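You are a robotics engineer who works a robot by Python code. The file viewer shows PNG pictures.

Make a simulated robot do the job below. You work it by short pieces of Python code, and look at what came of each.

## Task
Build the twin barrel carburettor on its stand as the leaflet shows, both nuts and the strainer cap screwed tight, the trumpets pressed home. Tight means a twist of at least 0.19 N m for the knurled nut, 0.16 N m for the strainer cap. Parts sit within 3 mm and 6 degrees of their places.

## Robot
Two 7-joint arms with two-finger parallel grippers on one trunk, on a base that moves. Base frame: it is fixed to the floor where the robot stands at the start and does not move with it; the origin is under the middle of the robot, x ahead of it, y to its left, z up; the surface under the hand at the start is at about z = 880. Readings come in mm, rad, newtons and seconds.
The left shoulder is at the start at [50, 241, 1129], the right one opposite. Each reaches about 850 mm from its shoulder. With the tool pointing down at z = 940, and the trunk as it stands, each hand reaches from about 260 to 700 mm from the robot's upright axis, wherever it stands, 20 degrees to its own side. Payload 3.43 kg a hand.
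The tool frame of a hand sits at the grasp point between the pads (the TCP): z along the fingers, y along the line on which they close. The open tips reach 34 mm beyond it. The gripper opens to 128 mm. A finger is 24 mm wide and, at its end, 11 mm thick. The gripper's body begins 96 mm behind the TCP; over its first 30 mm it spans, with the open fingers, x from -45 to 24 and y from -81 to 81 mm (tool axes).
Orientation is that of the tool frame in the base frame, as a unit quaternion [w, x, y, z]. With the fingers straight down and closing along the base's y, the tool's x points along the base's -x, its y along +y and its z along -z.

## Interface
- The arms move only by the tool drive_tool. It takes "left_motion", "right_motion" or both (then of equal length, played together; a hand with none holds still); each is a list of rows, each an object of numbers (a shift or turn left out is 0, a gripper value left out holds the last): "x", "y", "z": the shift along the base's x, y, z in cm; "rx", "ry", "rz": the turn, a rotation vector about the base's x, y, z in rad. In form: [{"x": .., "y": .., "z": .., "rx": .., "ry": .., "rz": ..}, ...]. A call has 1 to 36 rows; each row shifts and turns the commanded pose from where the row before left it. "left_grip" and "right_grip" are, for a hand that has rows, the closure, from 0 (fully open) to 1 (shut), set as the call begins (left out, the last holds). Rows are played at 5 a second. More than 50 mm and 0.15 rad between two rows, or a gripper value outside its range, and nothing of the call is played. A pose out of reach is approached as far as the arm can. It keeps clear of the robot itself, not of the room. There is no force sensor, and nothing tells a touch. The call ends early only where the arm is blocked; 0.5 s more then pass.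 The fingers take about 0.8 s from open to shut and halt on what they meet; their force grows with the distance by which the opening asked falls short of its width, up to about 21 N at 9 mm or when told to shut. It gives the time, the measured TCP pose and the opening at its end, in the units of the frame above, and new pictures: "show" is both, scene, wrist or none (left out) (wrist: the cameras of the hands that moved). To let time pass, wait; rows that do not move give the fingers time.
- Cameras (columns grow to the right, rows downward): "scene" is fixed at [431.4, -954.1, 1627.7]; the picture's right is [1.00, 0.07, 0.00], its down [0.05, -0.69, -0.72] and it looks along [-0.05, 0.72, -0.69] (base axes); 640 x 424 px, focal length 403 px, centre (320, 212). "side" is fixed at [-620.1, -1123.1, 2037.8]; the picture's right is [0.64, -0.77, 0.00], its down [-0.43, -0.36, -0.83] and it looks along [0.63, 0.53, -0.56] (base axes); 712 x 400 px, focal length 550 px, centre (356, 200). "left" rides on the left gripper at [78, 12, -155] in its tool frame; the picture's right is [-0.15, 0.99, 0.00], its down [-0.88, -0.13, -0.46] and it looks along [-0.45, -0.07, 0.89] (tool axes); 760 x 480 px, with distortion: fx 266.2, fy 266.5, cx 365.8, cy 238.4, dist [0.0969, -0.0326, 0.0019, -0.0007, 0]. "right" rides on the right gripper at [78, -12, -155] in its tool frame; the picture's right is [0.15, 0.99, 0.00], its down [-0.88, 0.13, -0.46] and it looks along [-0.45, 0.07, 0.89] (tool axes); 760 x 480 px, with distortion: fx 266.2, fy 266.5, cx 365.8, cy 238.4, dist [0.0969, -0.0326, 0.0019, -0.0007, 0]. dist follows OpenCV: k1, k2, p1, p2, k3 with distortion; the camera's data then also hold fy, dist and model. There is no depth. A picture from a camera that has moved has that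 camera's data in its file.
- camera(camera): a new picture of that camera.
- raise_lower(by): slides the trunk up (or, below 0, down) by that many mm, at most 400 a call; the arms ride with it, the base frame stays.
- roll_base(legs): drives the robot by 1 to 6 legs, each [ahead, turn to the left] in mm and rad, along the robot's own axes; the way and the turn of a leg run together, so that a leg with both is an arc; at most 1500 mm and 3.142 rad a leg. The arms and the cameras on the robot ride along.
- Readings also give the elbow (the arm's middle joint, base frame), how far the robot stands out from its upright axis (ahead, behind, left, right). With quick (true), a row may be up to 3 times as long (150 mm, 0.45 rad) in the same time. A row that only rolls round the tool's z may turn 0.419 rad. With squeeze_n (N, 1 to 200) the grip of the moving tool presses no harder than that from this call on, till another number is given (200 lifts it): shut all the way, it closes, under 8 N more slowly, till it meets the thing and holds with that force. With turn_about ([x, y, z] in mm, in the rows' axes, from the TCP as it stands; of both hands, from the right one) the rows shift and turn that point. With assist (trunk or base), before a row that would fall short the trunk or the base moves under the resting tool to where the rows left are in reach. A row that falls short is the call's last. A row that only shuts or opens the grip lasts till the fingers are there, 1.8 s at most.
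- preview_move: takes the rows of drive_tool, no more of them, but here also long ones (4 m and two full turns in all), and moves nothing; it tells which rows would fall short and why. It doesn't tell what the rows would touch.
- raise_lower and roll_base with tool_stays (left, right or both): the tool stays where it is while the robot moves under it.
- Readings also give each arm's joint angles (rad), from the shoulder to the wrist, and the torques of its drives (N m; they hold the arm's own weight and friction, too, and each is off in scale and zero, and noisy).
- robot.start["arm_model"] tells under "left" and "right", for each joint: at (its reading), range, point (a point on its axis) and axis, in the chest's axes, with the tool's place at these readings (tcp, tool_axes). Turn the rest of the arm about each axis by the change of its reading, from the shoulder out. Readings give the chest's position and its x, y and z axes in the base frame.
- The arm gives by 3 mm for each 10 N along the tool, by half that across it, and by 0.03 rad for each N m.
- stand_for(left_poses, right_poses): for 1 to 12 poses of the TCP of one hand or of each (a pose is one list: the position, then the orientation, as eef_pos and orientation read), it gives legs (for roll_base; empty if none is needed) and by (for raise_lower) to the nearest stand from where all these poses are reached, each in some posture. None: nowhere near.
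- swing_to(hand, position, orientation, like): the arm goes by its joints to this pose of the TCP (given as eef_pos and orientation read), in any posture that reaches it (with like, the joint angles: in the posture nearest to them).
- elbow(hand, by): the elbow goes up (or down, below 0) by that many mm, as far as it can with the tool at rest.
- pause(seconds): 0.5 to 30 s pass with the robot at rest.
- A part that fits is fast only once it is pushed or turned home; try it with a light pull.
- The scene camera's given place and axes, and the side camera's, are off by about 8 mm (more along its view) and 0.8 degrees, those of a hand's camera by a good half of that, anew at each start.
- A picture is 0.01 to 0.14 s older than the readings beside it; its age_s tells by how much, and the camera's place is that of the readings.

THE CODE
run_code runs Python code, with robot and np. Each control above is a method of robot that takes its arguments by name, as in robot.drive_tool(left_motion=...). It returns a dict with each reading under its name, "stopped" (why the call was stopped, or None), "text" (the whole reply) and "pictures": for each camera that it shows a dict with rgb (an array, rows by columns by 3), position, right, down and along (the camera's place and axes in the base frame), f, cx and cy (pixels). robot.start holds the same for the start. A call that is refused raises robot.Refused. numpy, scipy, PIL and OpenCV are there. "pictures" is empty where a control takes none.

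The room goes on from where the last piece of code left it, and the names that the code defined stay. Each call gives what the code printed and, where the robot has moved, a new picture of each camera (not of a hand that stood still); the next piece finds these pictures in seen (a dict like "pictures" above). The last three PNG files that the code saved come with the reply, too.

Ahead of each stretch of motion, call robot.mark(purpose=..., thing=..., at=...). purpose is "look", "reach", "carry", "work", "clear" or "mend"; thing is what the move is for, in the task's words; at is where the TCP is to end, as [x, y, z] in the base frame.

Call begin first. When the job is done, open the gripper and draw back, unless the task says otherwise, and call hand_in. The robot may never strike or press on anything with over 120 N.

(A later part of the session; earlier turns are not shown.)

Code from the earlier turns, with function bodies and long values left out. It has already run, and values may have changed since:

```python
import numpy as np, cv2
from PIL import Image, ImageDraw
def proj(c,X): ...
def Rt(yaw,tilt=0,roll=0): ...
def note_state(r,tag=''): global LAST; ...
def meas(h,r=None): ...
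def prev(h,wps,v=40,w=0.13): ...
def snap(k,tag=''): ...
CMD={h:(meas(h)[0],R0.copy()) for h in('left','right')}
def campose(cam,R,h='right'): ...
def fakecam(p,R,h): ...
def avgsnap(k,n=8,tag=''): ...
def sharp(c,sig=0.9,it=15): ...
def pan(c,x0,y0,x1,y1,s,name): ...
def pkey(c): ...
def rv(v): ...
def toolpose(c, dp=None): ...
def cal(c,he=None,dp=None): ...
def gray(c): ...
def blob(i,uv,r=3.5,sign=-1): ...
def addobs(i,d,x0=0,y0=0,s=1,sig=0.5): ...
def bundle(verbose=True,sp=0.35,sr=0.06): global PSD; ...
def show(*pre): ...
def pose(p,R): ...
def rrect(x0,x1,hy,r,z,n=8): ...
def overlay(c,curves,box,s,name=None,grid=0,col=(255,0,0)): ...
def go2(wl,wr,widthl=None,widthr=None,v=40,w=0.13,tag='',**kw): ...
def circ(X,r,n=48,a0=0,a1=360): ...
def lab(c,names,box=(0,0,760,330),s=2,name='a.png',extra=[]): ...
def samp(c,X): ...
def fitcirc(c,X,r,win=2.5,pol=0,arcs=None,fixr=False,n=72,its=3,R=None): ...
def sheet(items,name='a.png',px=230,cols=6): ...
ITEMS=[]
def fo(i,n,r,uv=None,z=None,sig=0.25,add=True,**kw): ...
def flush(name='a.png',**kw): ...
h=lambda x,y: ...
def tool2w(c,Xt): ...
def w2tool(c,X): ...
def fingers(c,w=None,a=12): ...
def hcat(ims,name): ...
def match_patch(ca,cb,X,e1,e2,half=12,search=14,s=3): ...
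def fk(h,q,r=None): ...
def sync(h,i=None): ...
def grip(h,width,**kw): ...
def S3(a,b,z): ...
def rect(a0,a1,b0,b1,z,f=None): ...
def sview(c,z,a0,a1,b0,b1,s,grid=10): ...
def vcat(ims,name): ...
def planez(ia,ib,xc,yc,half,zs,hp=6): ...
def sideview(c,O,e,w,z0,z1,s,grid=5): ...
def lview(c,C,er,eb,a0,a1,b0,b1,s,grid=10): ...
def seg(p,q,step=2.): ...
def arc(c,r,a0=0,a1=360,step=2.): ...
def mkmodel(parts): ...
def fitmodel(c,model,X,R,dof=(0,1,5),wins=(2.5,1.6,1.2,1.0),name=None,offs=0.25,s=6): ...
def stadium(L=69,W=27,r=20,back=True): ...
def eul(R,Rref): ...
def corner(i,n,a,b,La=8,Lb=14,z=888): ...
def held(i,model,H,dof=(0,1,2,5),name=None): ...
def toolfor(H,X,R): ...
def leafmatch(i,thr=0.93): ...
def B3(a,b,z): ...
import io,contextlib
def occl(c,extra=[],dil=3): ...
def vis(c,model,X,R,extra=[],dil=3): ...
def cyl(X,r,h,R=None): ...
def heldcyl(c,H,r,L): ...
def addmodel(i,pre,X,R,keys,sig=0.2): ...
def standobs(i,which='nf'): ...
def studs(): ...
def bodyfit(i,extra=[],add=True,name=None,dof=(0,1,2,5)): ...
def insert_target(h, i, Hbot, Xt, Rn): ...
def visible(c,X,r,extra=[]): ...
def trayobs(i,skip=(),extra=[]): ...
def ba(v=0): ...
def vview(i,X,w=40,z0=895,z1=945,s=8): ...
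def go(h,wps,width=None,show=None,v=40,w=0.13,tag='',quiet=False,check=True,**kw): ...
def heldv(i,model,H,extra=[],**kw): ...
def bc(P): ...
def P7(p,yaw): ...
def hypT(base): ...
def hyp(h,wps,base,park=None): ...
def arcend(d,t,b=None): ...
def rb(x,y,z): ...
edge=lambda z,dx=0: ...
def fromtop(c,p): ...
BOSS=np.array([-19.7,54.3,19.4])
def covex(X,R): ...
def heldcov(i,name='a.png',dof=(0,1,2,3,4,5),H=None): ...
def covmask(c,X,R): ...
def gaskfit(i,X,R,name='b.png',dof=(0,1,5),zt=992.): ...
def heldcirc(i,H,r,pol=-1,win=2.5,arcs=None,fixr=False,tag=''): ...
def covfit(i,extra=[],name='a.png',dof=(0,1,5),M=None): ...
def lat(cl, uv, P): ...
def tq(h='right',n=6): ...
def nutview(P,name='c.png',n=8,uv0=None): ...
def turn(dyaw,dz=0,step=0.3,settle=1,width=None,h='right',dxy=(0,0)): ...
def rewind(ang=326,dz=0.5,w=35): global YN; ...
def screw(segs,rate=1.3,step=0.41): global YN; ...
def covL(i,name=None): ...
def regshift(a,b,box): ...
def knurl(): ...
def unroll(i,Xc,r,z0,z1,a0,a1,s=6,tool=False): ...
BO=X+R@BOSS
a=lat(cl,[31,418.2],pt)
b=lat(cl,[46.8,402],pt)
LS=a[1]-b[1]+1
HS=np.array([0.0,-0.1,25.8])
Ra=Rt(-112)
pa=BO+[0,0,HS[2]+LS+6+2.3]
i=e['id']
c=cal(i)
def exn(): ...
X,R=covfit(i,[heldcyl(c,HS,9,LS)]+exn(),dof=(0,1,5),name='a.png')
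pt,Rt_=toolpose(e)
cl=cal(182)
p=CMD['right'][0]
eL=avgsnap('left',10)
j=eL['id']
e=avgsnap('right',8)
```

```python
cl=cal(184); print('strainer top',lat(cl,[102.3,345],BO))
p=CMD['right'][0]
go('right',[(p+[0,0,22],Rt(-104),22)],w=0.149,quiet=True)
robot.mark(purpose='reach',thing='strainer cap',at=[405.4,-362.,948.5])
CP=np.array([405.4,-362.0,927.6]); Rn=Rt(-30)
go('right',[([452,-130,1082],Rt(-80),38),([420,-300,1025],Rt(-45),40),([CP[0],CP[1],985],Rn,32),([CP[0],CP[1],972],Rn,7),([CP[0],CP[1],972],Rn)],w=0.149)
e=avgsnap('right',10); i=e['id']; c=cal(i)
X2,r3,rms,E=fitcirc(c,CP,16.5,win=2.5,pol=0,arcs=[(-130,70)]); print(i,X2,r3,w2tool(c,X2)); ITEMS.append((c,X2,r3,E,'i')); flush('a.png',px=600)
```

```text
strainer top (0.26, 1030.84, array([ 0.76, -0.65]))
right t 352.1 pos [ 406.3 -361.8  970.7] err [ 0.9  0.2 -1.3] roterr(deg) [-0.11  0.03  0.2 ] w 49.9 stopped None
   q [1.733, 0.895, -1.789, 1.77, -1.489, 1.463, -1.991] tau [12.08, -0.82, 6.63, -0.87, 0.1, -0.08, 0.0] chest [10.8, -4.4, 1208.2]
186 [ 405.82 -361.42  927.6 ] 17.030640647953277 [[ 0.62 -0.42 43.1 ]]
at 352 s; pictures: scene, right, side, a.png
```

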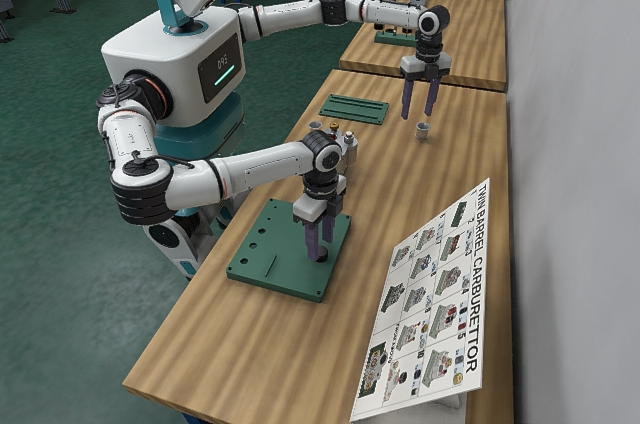

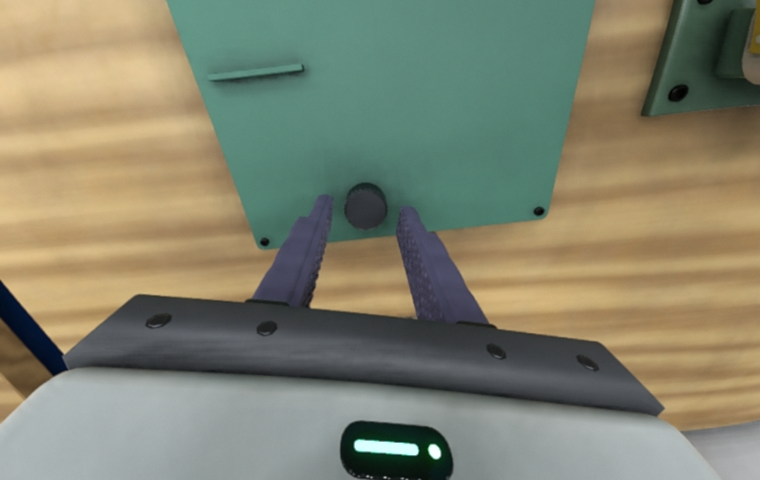

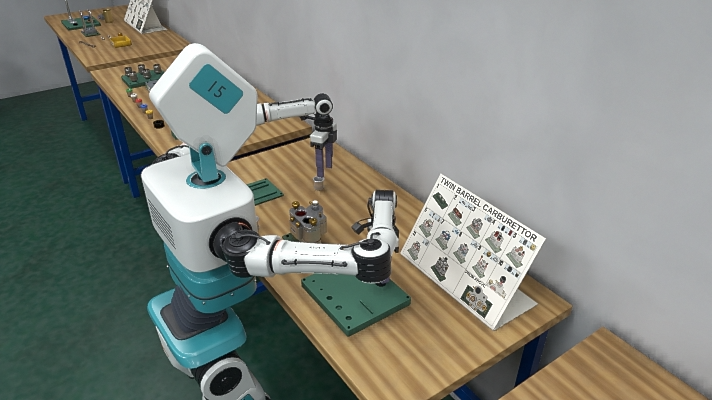

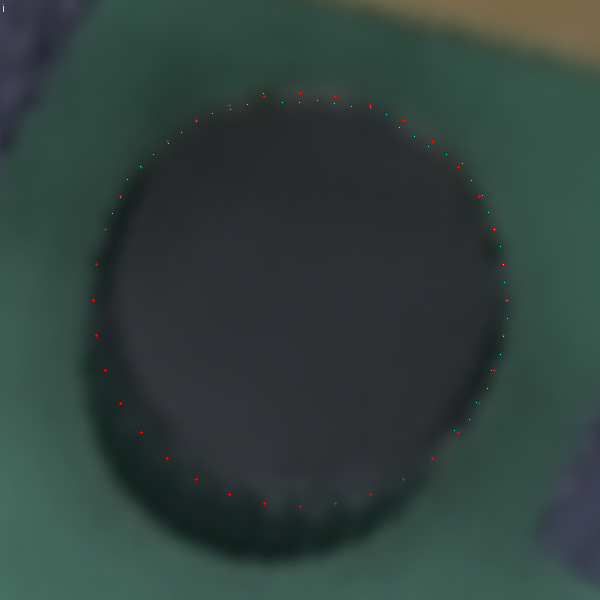

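```python
p=CMD['right'][0]+[0,0,-22.0]
go('right',[(p,None,11),(p,None)])
e=avgsnap('right',10); i=e['id']; c=cal(i)
X3,r3,rms,E=fitcirc(c,X2-[0,0,1.5],17,win=2.0,pol=0,arcs=[(-130,70)]); H=w2tool(c,X3)[0]; print(X3,r3,H)
if abs(H[0])>1.5 or abs(H[1])>1.8: raise RuntimeError('off')
grip('right',0)
robot.mark(purpose='carry',thing='strainer cap',at=[466.3,-33.2,1062.])
go('right',[(p+[0,0,8],None,8),(p+[0,0,40],None,32)])
e=avgsnap('right',12); i=e['id']; c=cal(i); print(i)
X_,HK=heldcirc(i,[H[0],0,H[2]],17,pol=0,win=1.8,arcs=[(135,225)],fixr=True,tag='o'); X_,HK2=heldcirc(i,[H[0],0,H[2]-1.5],15.6,pol=-1,win=1.5,arcs=[(-60,60),(140,220)],tag='t'); flush('b.png',px=500)
```

```text
right t 353.1 pos [ 407.8 -362.5  948.8] err [ 2.4 -0.5 -1.2] roterr(deg) [-0.11  0.03  0.09] w 49.9 stopped None
   q [1.691, 0.892, -1.805, 1.766, -1.524, 1.422, -1.988] tau [12.01, -0.03, 6.51, -0.95, 0.03, -0.13, -0.01] chest [10.8, -4.3, 1208.2]
[ 407.71 -363.02  926.1 ] 16.561369160391877 [-0.18 -0.74 22.69]
right t 353.9 pos [ 407.8 -362.6  948.6] err [ 2.4 -0.6 -1.4] roterr(deg) [-0.11  0.03  0.09] w 32.7 stopped None
   q [1.691, 0.892, -1.805, 1.766, -1.524, 1.421, -1.988] tau [12.37, -0.27, 6.55, -0.97, 0.12, -0.03, -0.03] chest [10.8, -4.3, 1208.2]
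right t 354.8 pos [ 404.6 -362.5  987.3] err [-0.8 -0.5 -2.7] roterr(deg) [-0.11  0.03  0.09] w 32.7 stopped None
   q [1.752, 0.899, -1.759, 1.775, -1.47, 1.504, -1.99] tau [11.86, -1.25, 6.31, -1.47, 0.19, 0.03, -0.08] chest [10.9, -4.4, 1208.2]
188
  held o [-0.14 -0.11 22.69] r 17.00 rms 0.16 world [ 404.71 -362.68  964.61] body [315.32  78.62 964.61]
  held t [ 0.92 -0.64 21.19] r 15.07 rms 0.29 world [ 403.52 -362.62  966.1 ] body [315.56  77.46 966.1 ]
at 355 s; pictures: scene, right, side, b.png
```

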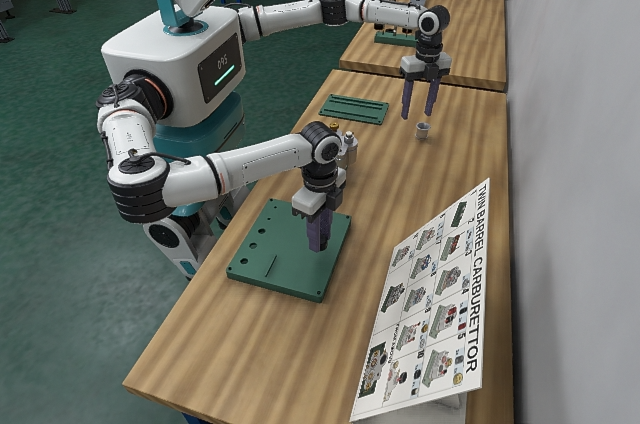

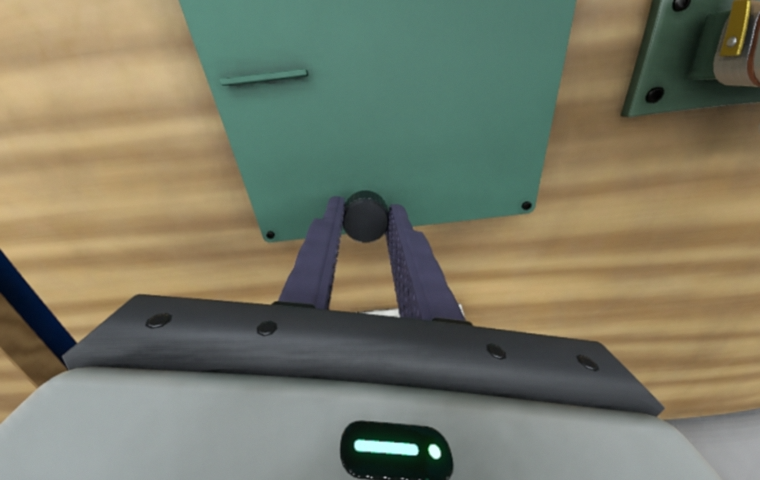

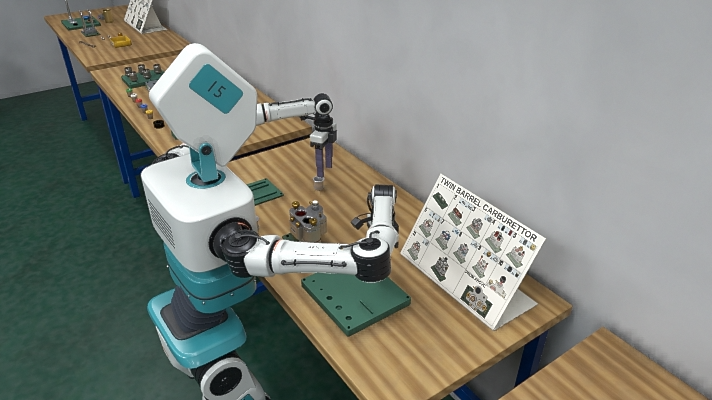

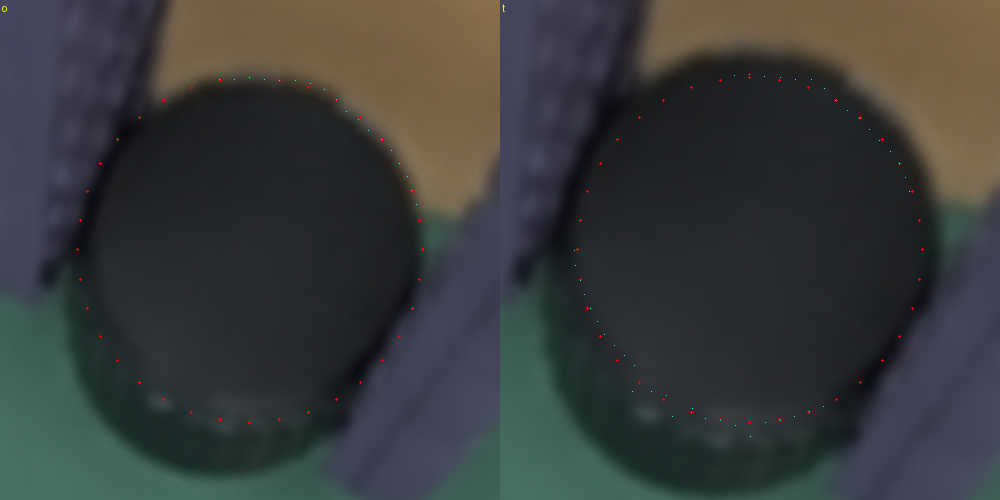

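```python
HK=np.array([0.0,-0.1,21.1]); YA=44; YN=YA; Ra=Rt(YA); pa=np.array([466.7,-33.0,1082.5])
go('right',[([420,-290,1050],Rt(-14),36),([452,-130,1094],Rt(22),36),(pa+[-2,-10,7],Ra,30),(pa,Ra,8),(pa,Ra)],w=0.149)
print(LAST.get("right joints allow a turn about the tool's z of"))
e=avgsnap('right',10); i=e['id']; c=cal(i); print(i)
X,R=covfit(i,[heldcyl(c,HK,17.5,22)]+exn(),dof=(0,1,2,5),name='a.png'); print('boss',X+R@BOSS)
pt,Rt_=toolpose(e); print('cap bottom',pt+Rt_@[HK[0],HK[1],43.2])
eL=avgsnap('left',12); j=eL['id']; cl=cal(j)
cv=[circ(pt+Rt_@HK,15.6),circ(pt+Rt_@(HK+[0,0,22]),17),circ(BO-[0,0,2.2],13),circ([BO[0],BO[1],1030.8],8.2)]
overlay(sharp(cl),cv,(40,300,150,400),9,'c.png',10); print(j)
```

```text
right t 357.8 pos [ 466.1  -33.6 1079.9] err [-0.6 -0.6 -2.6] roterr(deg) [-0.09  0.21 -0.06] w 32.7 stopped None
   q [1.826, -0.054, -1.557, 1.218, -1.33, 1.66, -2.854] tau [13.71, 1.75, 5.85, -1.7, 0.07, -0.1, 0.03] chest [10.8, -4.4, 1208.4]
[6.109, -0.175]
189
   fit med 0.10 px, ok 143/143, off [-0.03  0.95  0.11]
  cover [   0.      0.01 1002.87] [ 0.   0.  -1.3]
boss [ 466.58  -33.57 1022.27]
cap bottom [ 466.01  -33.68 1036.7 ]
190
at 358 s; pictures: scene, right, side, a.png, c.png
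```

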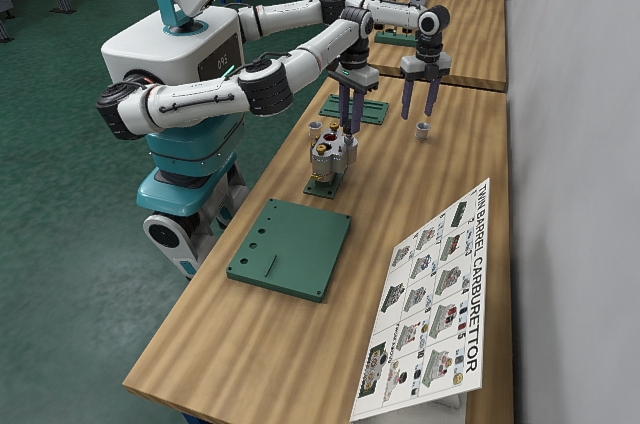

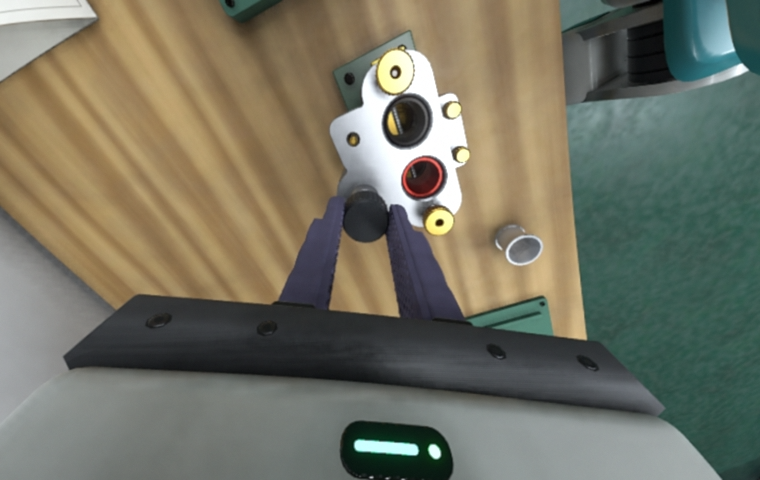

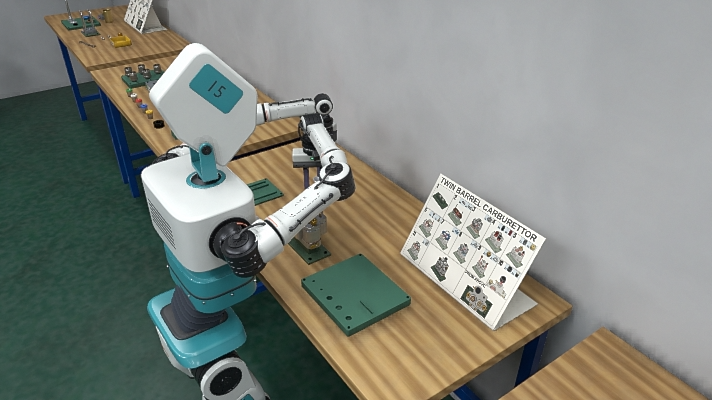

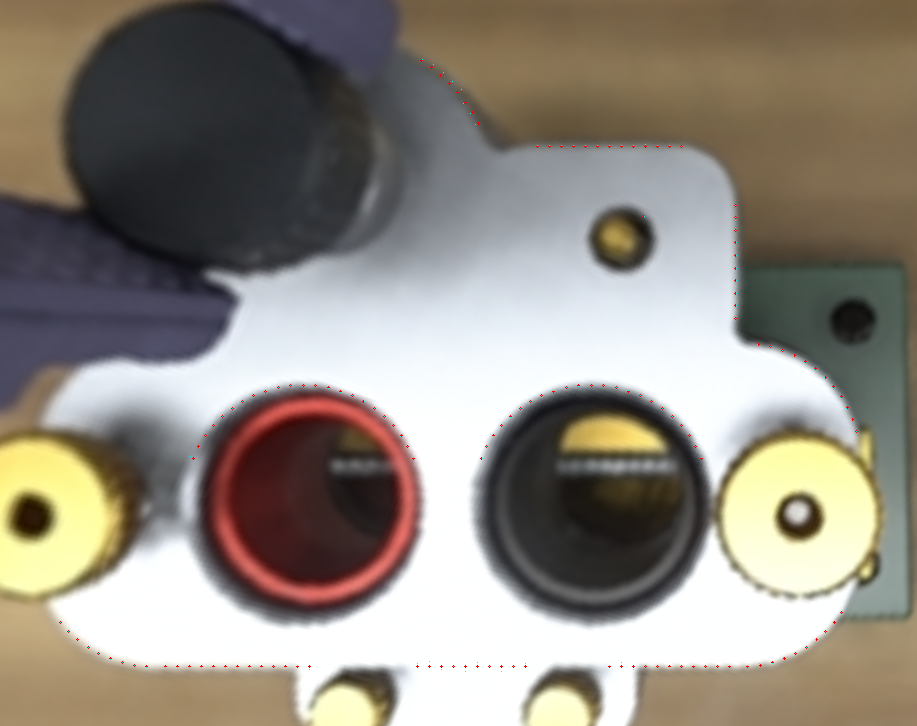

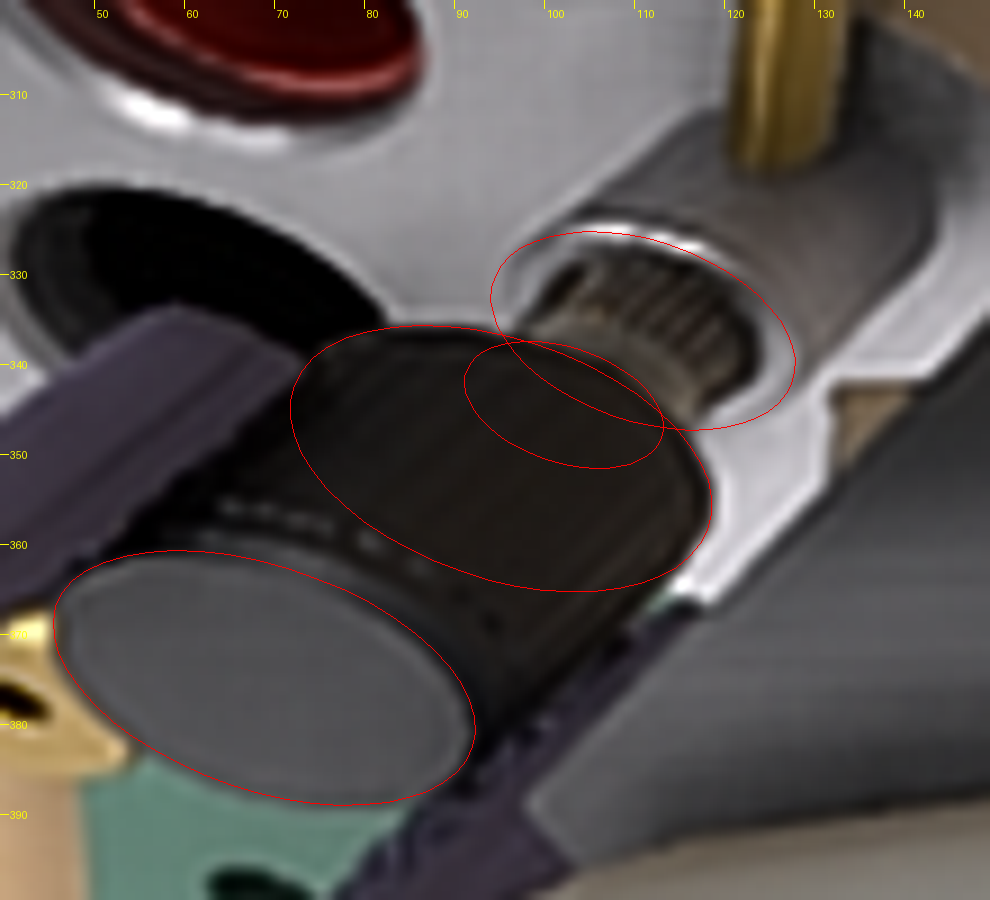

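```python
p=CMD['right'][0]+[0.4,0.1,0]
go('right',[(p+[0,0,-11],None,6),(p+[0,0,-17.5],None,2.2),(p+[0,0,-17.5],None)])
def capview(name='c.png'):
    eL=avgsnap('left',10); j=eL['id']; cl=cal(j); pt,Rt_=meas('right')
    cv=[circ(pt+Rt_@HK,15.6),circ(pt+Rt_@(HK+[0,0,22]),17)]
    overlay(sharp(cl),cv,(55,290,165,390),8,name,10); return j
print(capview())
```

```text
right t 359.2 pos [ 468.7  -33.9 1065. ] err [ 1.6 -1.   0. ] roterr(deg) [-0.02  0.36 -0.06] w 32.7 stopped None
   q [1.798, -0.049, -1.573, 1.232, -1.347, 1.634, -2.85] tau [12.91, 2.41, 5.01, -1.51, -0.09, 0.09, -0.06] chest [10.5, -4.2, 1208.5]
191
at 359 s; pictures: scene, right, side, c.png
```

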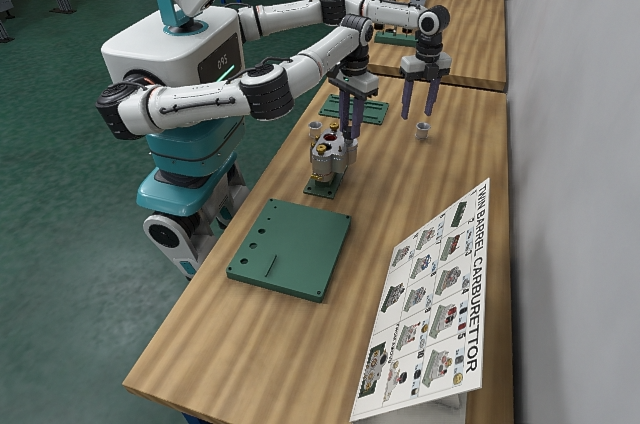

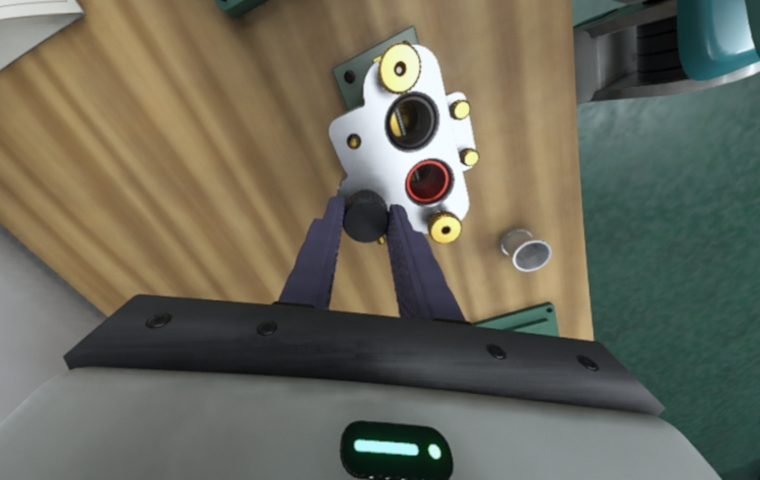

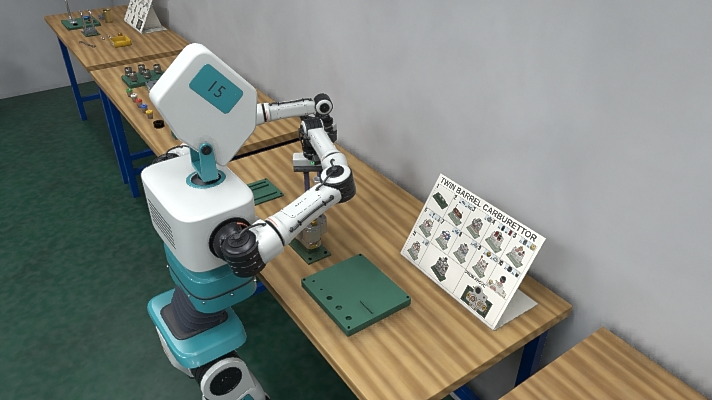

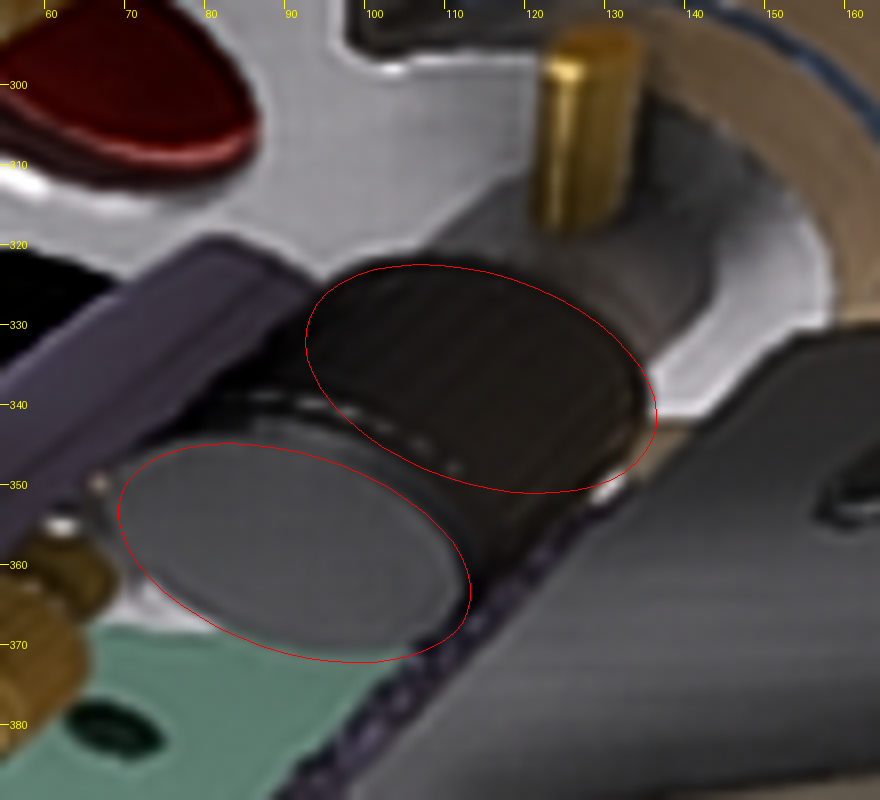

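```python
def capz(tag=''):
    e=avgsnap('right',8); i=e['id']; c=cal(i)
    with contextlib.redirect_stdout(io.StringIO()): X,R=covfit(i,[heldcyl(c,HK,17.5,22)]+exn(),dof=(0,1,2,5),name=None)
    print(i,'boss top in tool',w2tool(c,X+R@BOSS)[0],'cover',bc(X)); return w2tool(c,X+R@BOSS)[0]
b=capz()
assert np.hypot(b[0],b[1])<1.6
robot.mark(purpose='work',thing='strainer cap',at=[466.7,-33.2,1059.])
p=CMD['right'][0]; YN=YA-70
go('right',[(p+[0,0,-2.0],Rt(YN))],w=0.149)
capz()
turn(-110,-1.0,step=0.3,settle=0); YN-=110
capz(); print(capview())
```

```text
192 boss top in tool [ 0.12  0.04 41.64] cover [  -0.49    1.33 1003.97]
right t 361.3 pos [ 467.3  -33.1 1061.4] err [ 0.2 -0.2 -1.6] roterr(deg) [ 0.03  0.11 -0.02] w 32.7 stopped None
   q [1.847, -0.049, -1.656, 1.241, -1.274, 1.569, -1.637] tau [12.76, 1.68, 4.46, -2.24, -0.06, -0.4, 0.07] chest [9.7, -4.4, 1210.6]
193 boss top in tool [-0.58 -0.74 39.17] cover [  -0.42    0.95 1002.82]
right t 363.1 pos [ 467.   -33.1 1061. ] err [-0.1 -0.2 -1. ] roterr(deg) [ 0.21  0.09 -0.06] w 32.7 stopped None
   q [1.972, -0.066, -1.822, 1.25, -1.1, 1.45, 0.241] tau [13.16, 2.35, 4.22, -3.17, 0.1, 0.06, 0.03] chest [11.1, -4.4, 1208.0]
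194 boss top in tool [-0.26 -0.15 37.78] cover [  -0.36    0.43 1003.82]
195
at 363 s; pictures: scene, right, side, c.png
```

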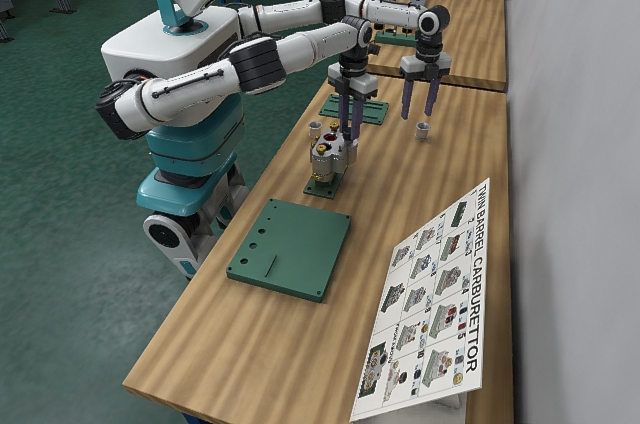

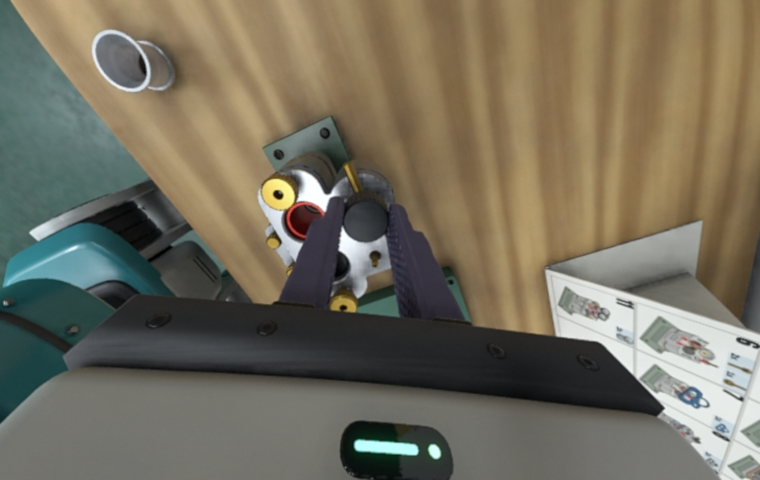

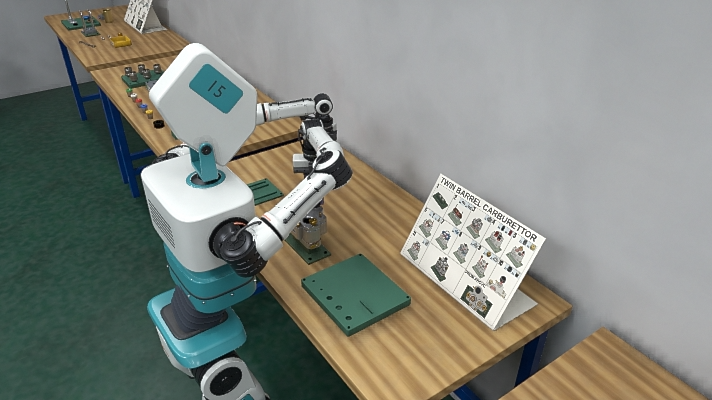

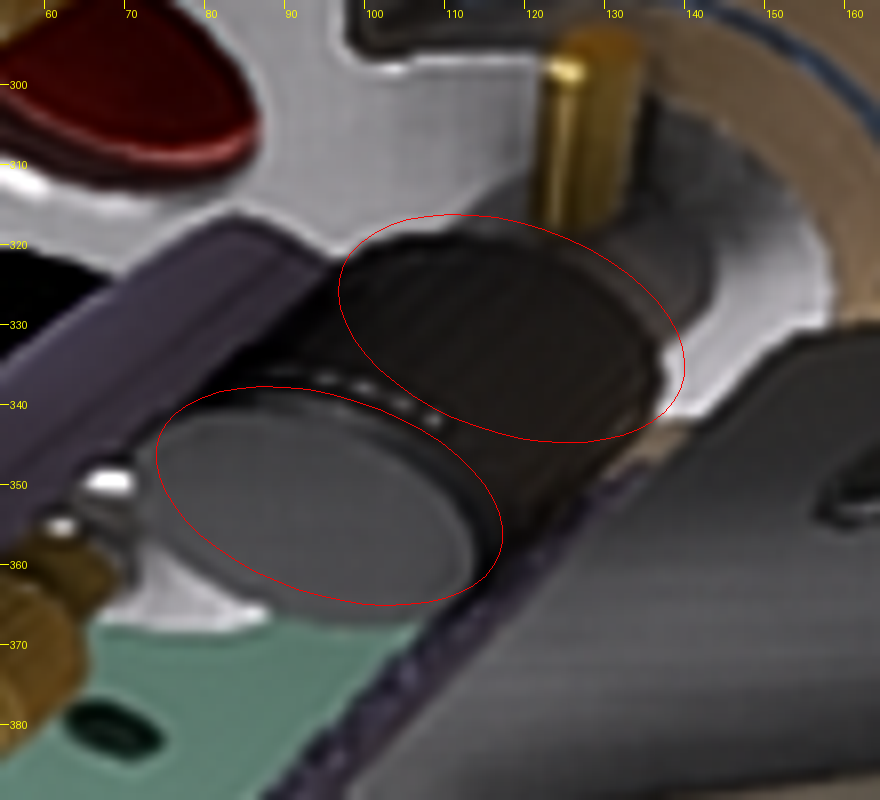

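```python
def captop(j):
    cl=cal(j); best=None
    X_,r_,rms,E=fitcirc(cl,[BO[0],BO[1],ZT],15.2,win=2.5,pol=-1,arcs=[(-40,140)],fixr=True); u=proj(cl,X_)[0]; print(j,'cap top',lat(cl,u,BO),'rms %.2f'%rms); return lat(cl,u,BO)[1]
ZT=1043; captop(191); ZT=1040.5; ZT=captop(195)
print(screw([142],rate=2.0,step=0.37),YN)
capz(); j=capview()
```

```text
191 cap top (1.16, 1042.79, array([ 0.76, -0.65])) rms 0.23
195 cap top (0.1, 1042.07, array([ 0.76, -0.65])) rms 0.27
right t 364.8 pos [ 466.4  -33.5 1061.8] err [-0.7  -0.6   0.59] roterr(deg) [ 0.08 -0.09  0.05] w 32.7 stopped None
   q [2.203, -0.169, -2.157, 1.25, -0.709, 1.246, 2.553] tau [11.77, 4.68, 2.34, -4.82, -0.27, 0.41, -0.05] chest [11.1, -4.1, 1207.7]
False -278
196 boss top in tool [ 0.19 -0.77 37.78] cover [  -0.22    0.03 1004.61]
at 365 s; pictures: scene, right, side, c.png
```

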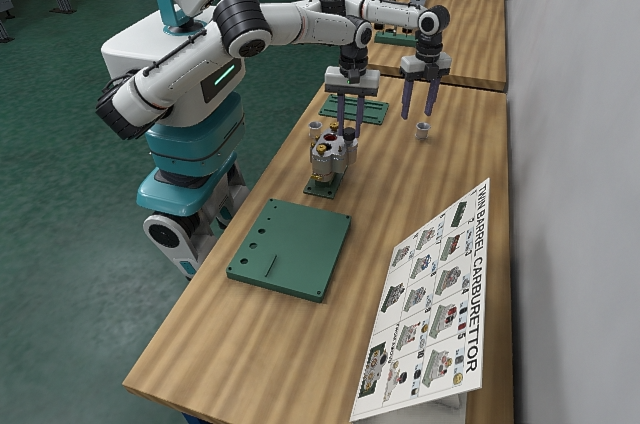

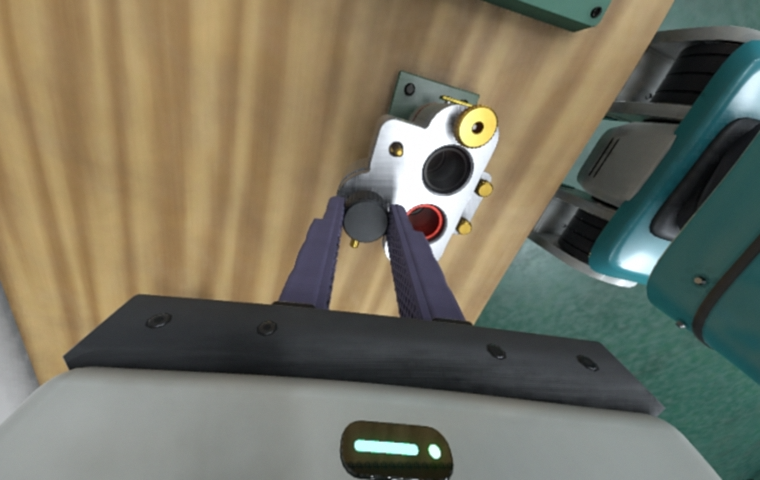

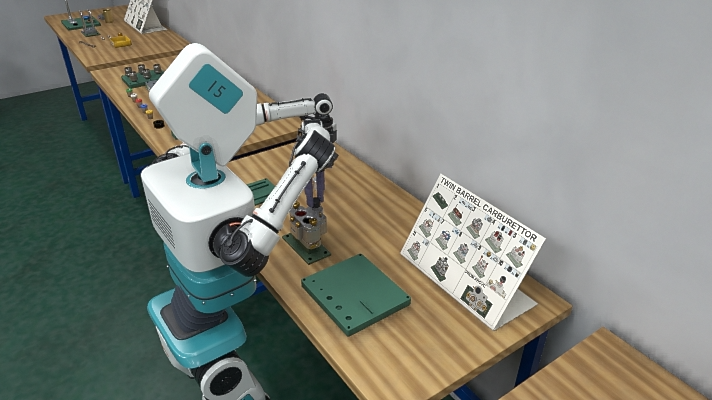

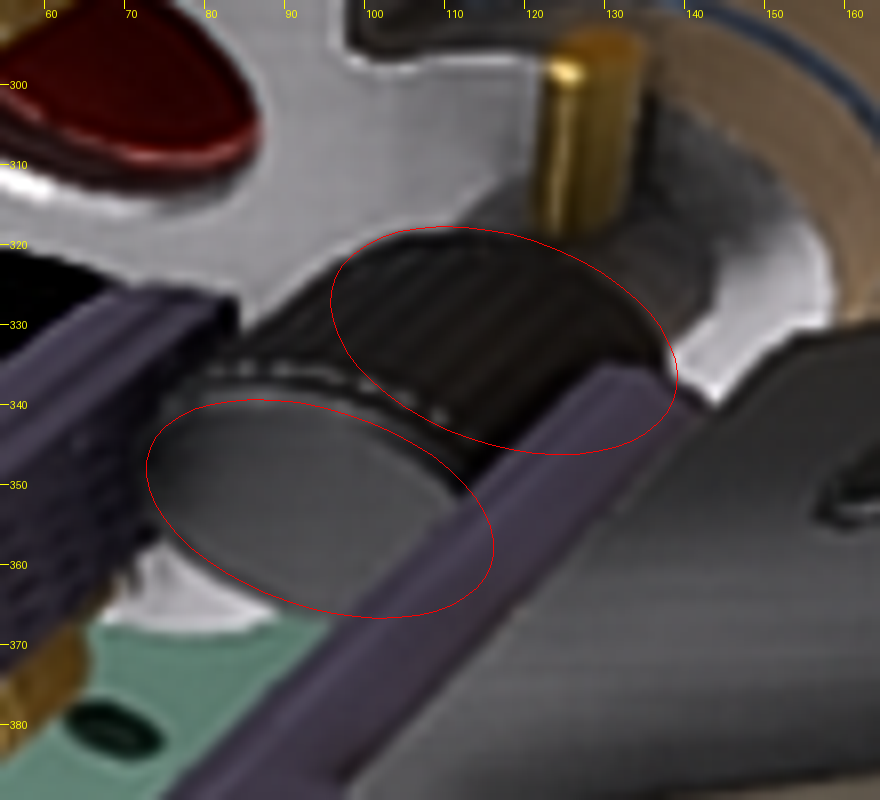

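```python
rewind(322,dz=1.0,w=44)
b=capz(); j=capview('b.png'); ZT=captop(j)
p=CMD['right'][0]; d=CMD['right'][1]@np.array([b[0],b[1],0])*0.6; print(d)
go('right',[(p+[d[0],d[1],0],None)]*4,width=0)
for a in (110,70,142):
    turn(-a,-1.6*a/360,step=0.37,settle=0); YN-=a
    if YN==YA-180: j=capview(); ZT=captop(j)
    if LAST['right_joint torques'][6]>0.15: break
print(YN)
```

```text
right t 365.8 pos [ 466.5  -32.9 1058.5] err [-0.6   0.   -2.71] roterr(deg) [0.   0.   0.05] w 43.7 stopped None
   q [2.201, -0.169, -2.157, 1.251, -0.71, 1.243, 2.555] tau [12.73, 4.17, 3.85, -5.4, 0.04, -0.08, -0.02] chest [11.3, -4.4, 1207.8]
right t 369.1 pos [ 466.8  -32.4 1059.8] err [-0.3   0.5  -2.41] roterr(deg) [0.17 0.19 0.16] w 43.7 stopped None
   q [1.784, -0.045, -1.571, 1.244, -1.361, 1.628, -2.848] tau [13.96, 1.1, 5.58, -2.14, 0.05, -0.12, 0.0] chest [10.4, -4.7, 1210.2]
198 boss top in tool [-0.04 -0.35 37.82] cover [  -1.56   -0.47 1002.59]
199 cap top (0.02, 1041.69, array([ 0.76, -0.65])) rms 0.17
[ 0.16 -0.13  0.  ]
right t 370.4 pos [ 466.3  -33.4 1060.4] err [-0.96 -0.37 -1.81] roterr(deg) [0.06 0.15 0.16] w 33.1 stopped None
   q [1.785, -0.045, -1.569, 1.243, -1.361, 1.63, -2.847] tau [14.24, 2.28, 5.9, -1.83, -0.01, -0.04, -0.02] chest [10.4, -4.6, 1210.2]
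right t 372.0 pos [ 466.9  -33.4 1060.9] err [-0.36 -0.37 -0.82] roterr(deg) [ 0.1  -0.06  0.08] w 33.1 stopped None
   q [1.894, -0.051, -1.714, 1.251, -1.216, 1.525, -0.953] tau [14.25, 2.92, 5.66, -2.37, 0.08, -0.11, 0.05] chest [10.7, -3.8, 1207.8]
right t 373.2 pos [ 466.8  -33.3 1060.5] err [-0.46 -0.27 -0.91] roterr(deg) [0.02 0.26 0.05] w 33.1 stopped None
   q [1.97, -0.07, -1.827, 1.243, -1.096, 1.45, 0.23] tau [13.55, 2.47, 4.68, -3.52, -0.21, -0.43, 0.05] chest [10.4, -4.1, 1207.6]
200 cap top (0.44, 1040.71, array([ 0.76, -0.65])) rms 0.13
right t 375.1 pos [ 466.9  -32.5 1059.7] err [-0.36  0.53 -1.08] roterr(deg) [ 0.16 -0.01  0.13] w 33.1 stopped None
   q [2.189, -0.169, -2.147, 1.243, -0.723, 1.253, 2.557] tau [12.56, 4.48, 3.0, -4.4, -0.06, -0.33, 0.05] chest [10.5, -4.2, 1208.1]
-278
at 375 s; pictures: scene, side, b.png, c.png
```

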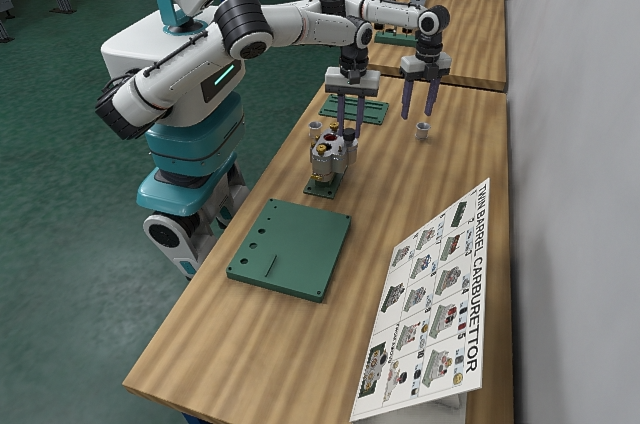

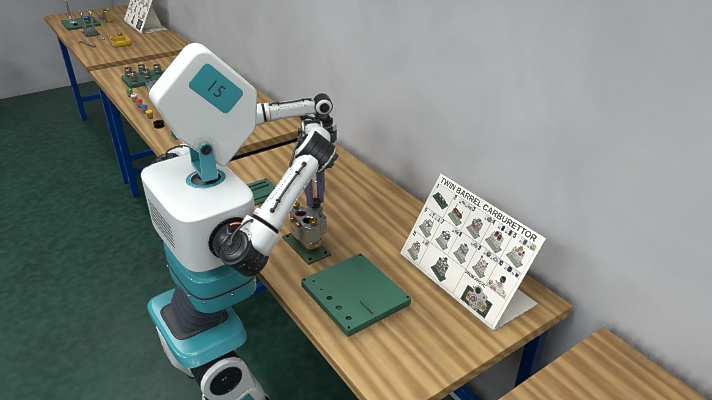

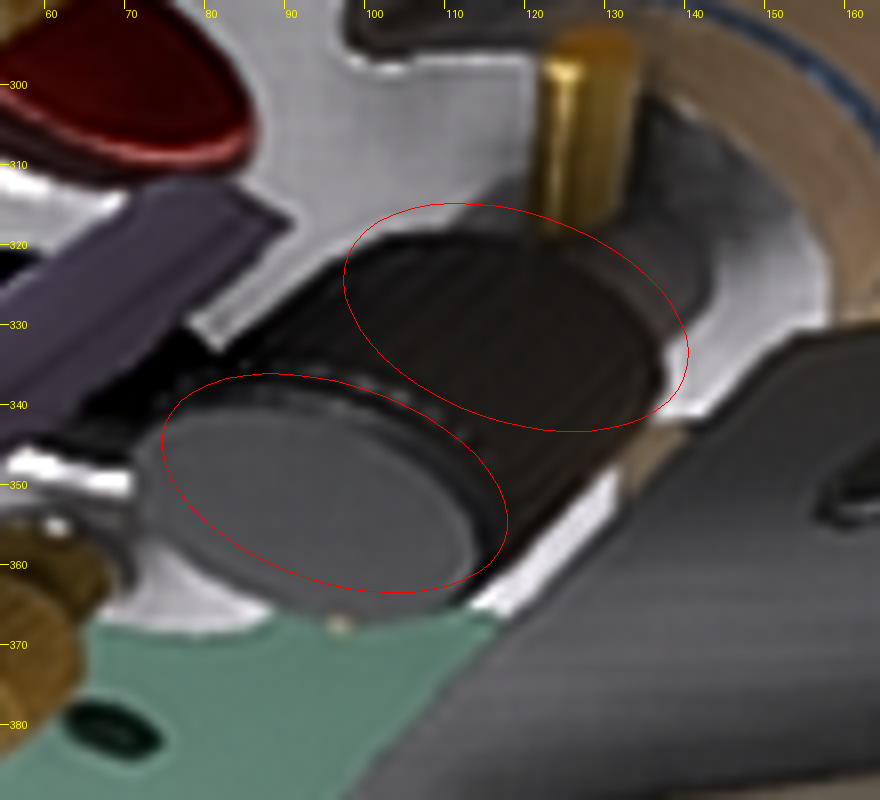

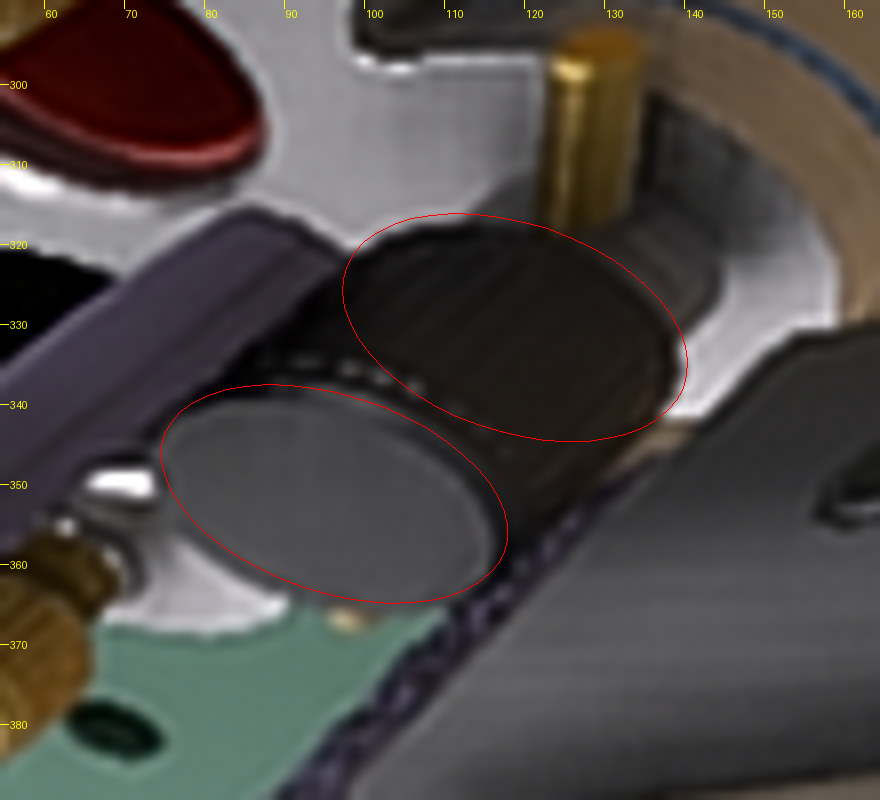

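```python
done=False
for k in range(2):
    rewind(322,dz=0.0,w=44)
    j=capview('b.png'); ZT=captop(j)
    grip('right',0); w0=LAST['right_grip_width']
    for a in (110,106,106):
        turn(-a,-1.5*a/360,step=0.37,settle=0); YN-=a
        if LAST['right_joint torques'][6]>0.14 or abs(LAST['right_grip_width']-w0)>0.15: done=True; break
    if done: break
print(done,YN); j=capview()
```

```text
right t 375.8 pos [ 466.   -31.7 1060. ] err [-1.26  1.33 -0.78] roterr(deg) [-0.08  0.09 -0.03] w 44.0 stopped None
   q [2.19, -0.169, -2.149, 1.248, -0.724, 1.248, 2.562] tau [12.83, 5.07, 4.01, -4.64, 0.04, -0.03, -0.08] chest [10.8, -4.1, 1208.0]
right t 379.0 pos [ 468.6  -32.8 1059.4] err [ 1.34  0.23 -1.38] roterr(deg) [0.13 0.3  0.2 ] w 44.0 stopped None
   q [1.782, -0.047, -1.569, 1.243, -1.365, 1.632, -2.848] tau [14.14, 2.1, 5.85, -1.35, 0.08, -0.09, 0.03] chest [10.9, -4.1, 1208.0]
201 cap top (-0.13, 1040.28, array([ 0.76, -0.65])) rms 0.20
right t 380.2 pos [ 468.5  -32.7 1059.4] err [ 1.24  0.33 -1.38] roterr(deg) [0.06 0.15 0.2 ] w 33.1 stopped None
   q [1.784, -0.047, -1.571, 1.243, -1.365, 1.63, -2.847] tau [13.98, 2.01, 5.98, -1.86, 0.16, -0.1, -0.04] chest [10.8, -4.1, 1208.0]
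right t 381.8 pos [ 467.3  -33.3 1060.4] err [ 0.04 -0.27  0.08] roterr(deg) [0.06 0.1  0.08] w 33.1 stopped None
   q [1.876, -0.049, -1.693, 1.248, -1.237, 1.541, -0.949] tau [14.18, 2.56, 5.79, -2.29, 0.22, -0.19, 0.03] chest [11.9, -3.6, 1206.7]
right t 383.4 pos [ 466.5  -33.8 1058.5] err [-0.76 -0.77 -1.38] roterr(deg) [0.1  0.24 0.02] w 33.1 stopped None
   q [2.011, -0.082, -1.888, 1.246, -1.033, 1.408, 0.841] tau [14.45, 3.46, 5.1, -4.49, -0.3, -0.55, 0.04] chest [10.4, -4.4, 1208.0]
right t 385.0 pos [ 466.5  -33.3 1058.2] err [-0.76 -0.27 -1.24] roterr(deg) [ 0.32 -0.02 -0.03] w 33.1 stopped None
   q [2.183, -0.161, -2.14, 1.253, -0.735, 1.246, 2.567] tau [12.04, 4.09, 2.13, -4.04, -0.25, 0.22, 0.06] chest [9.5, -4.3, 1208.8]
right t 385.8 pos [ 466.   -34.6 1056.2] err [-1.26 -1.57 -3.24] roterr(deg) [ 0.16 -0.01 -0.19] w 44.3 stopped None
   q [2.182, -0.161, -2.143, 1.255, -0.738, 1.244, 2.569] tau [13.4, 4.37, 4.16, -4.58, 0.02, -0.06, -0.06] chest [9.9, -4.5, 1208.7]
right t 389.0 pos [ 467.2  -31.7 1058.1] err [-0.06  1.33 -1.34] roterr(deg) [0.21 0.09 0.2 ] w 44.3 stopped None
   q [1.778, -0.044, -1.566, 1.248, -1.37, 1.628, -2.845] tau [14.41, 1.22, 5.88, -1.74, 0.06, -0.01, 0.03] chest [10.8, -3.2, 1207.6]
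202 cap top (-0.12, 1039.06, array([ 0.76, -0.65])) rms 0.16
right t 390.0 pos [ 466.9  -31.8 1058.2] err [-0.36  1.23 -1.24] roterr(deg) [ 0.26 -0.02  0.2 ] w 32.8 stopped None
   q [1.778, -0.042, -1.566, 1.251, -1.37, 1.628, -2.843] tau [14.17, 2.69, 5.8, -2.27, -0.19, 0.05, -0.03] chest [10.6, -3.2, 1207.6]
right t 391.7 pos [ 466.7  -32.1 1057.7] err [-0.56  0.93 -1.28] roterr(deg) [-0.38 -0.16  0.5 ] w 32.8 stopped None
   q [1.864, -0.051, -1.688, 1.251, -1.255, 1.543, -0.944] tau [14.14, 1.39, 6.18, -2.51, 0.44, -0.63, 0.3] chest [10.1, -4.0, 1208.9]
True -66
at 392 s; pictures: scene, right, side, b.png, c.png
```

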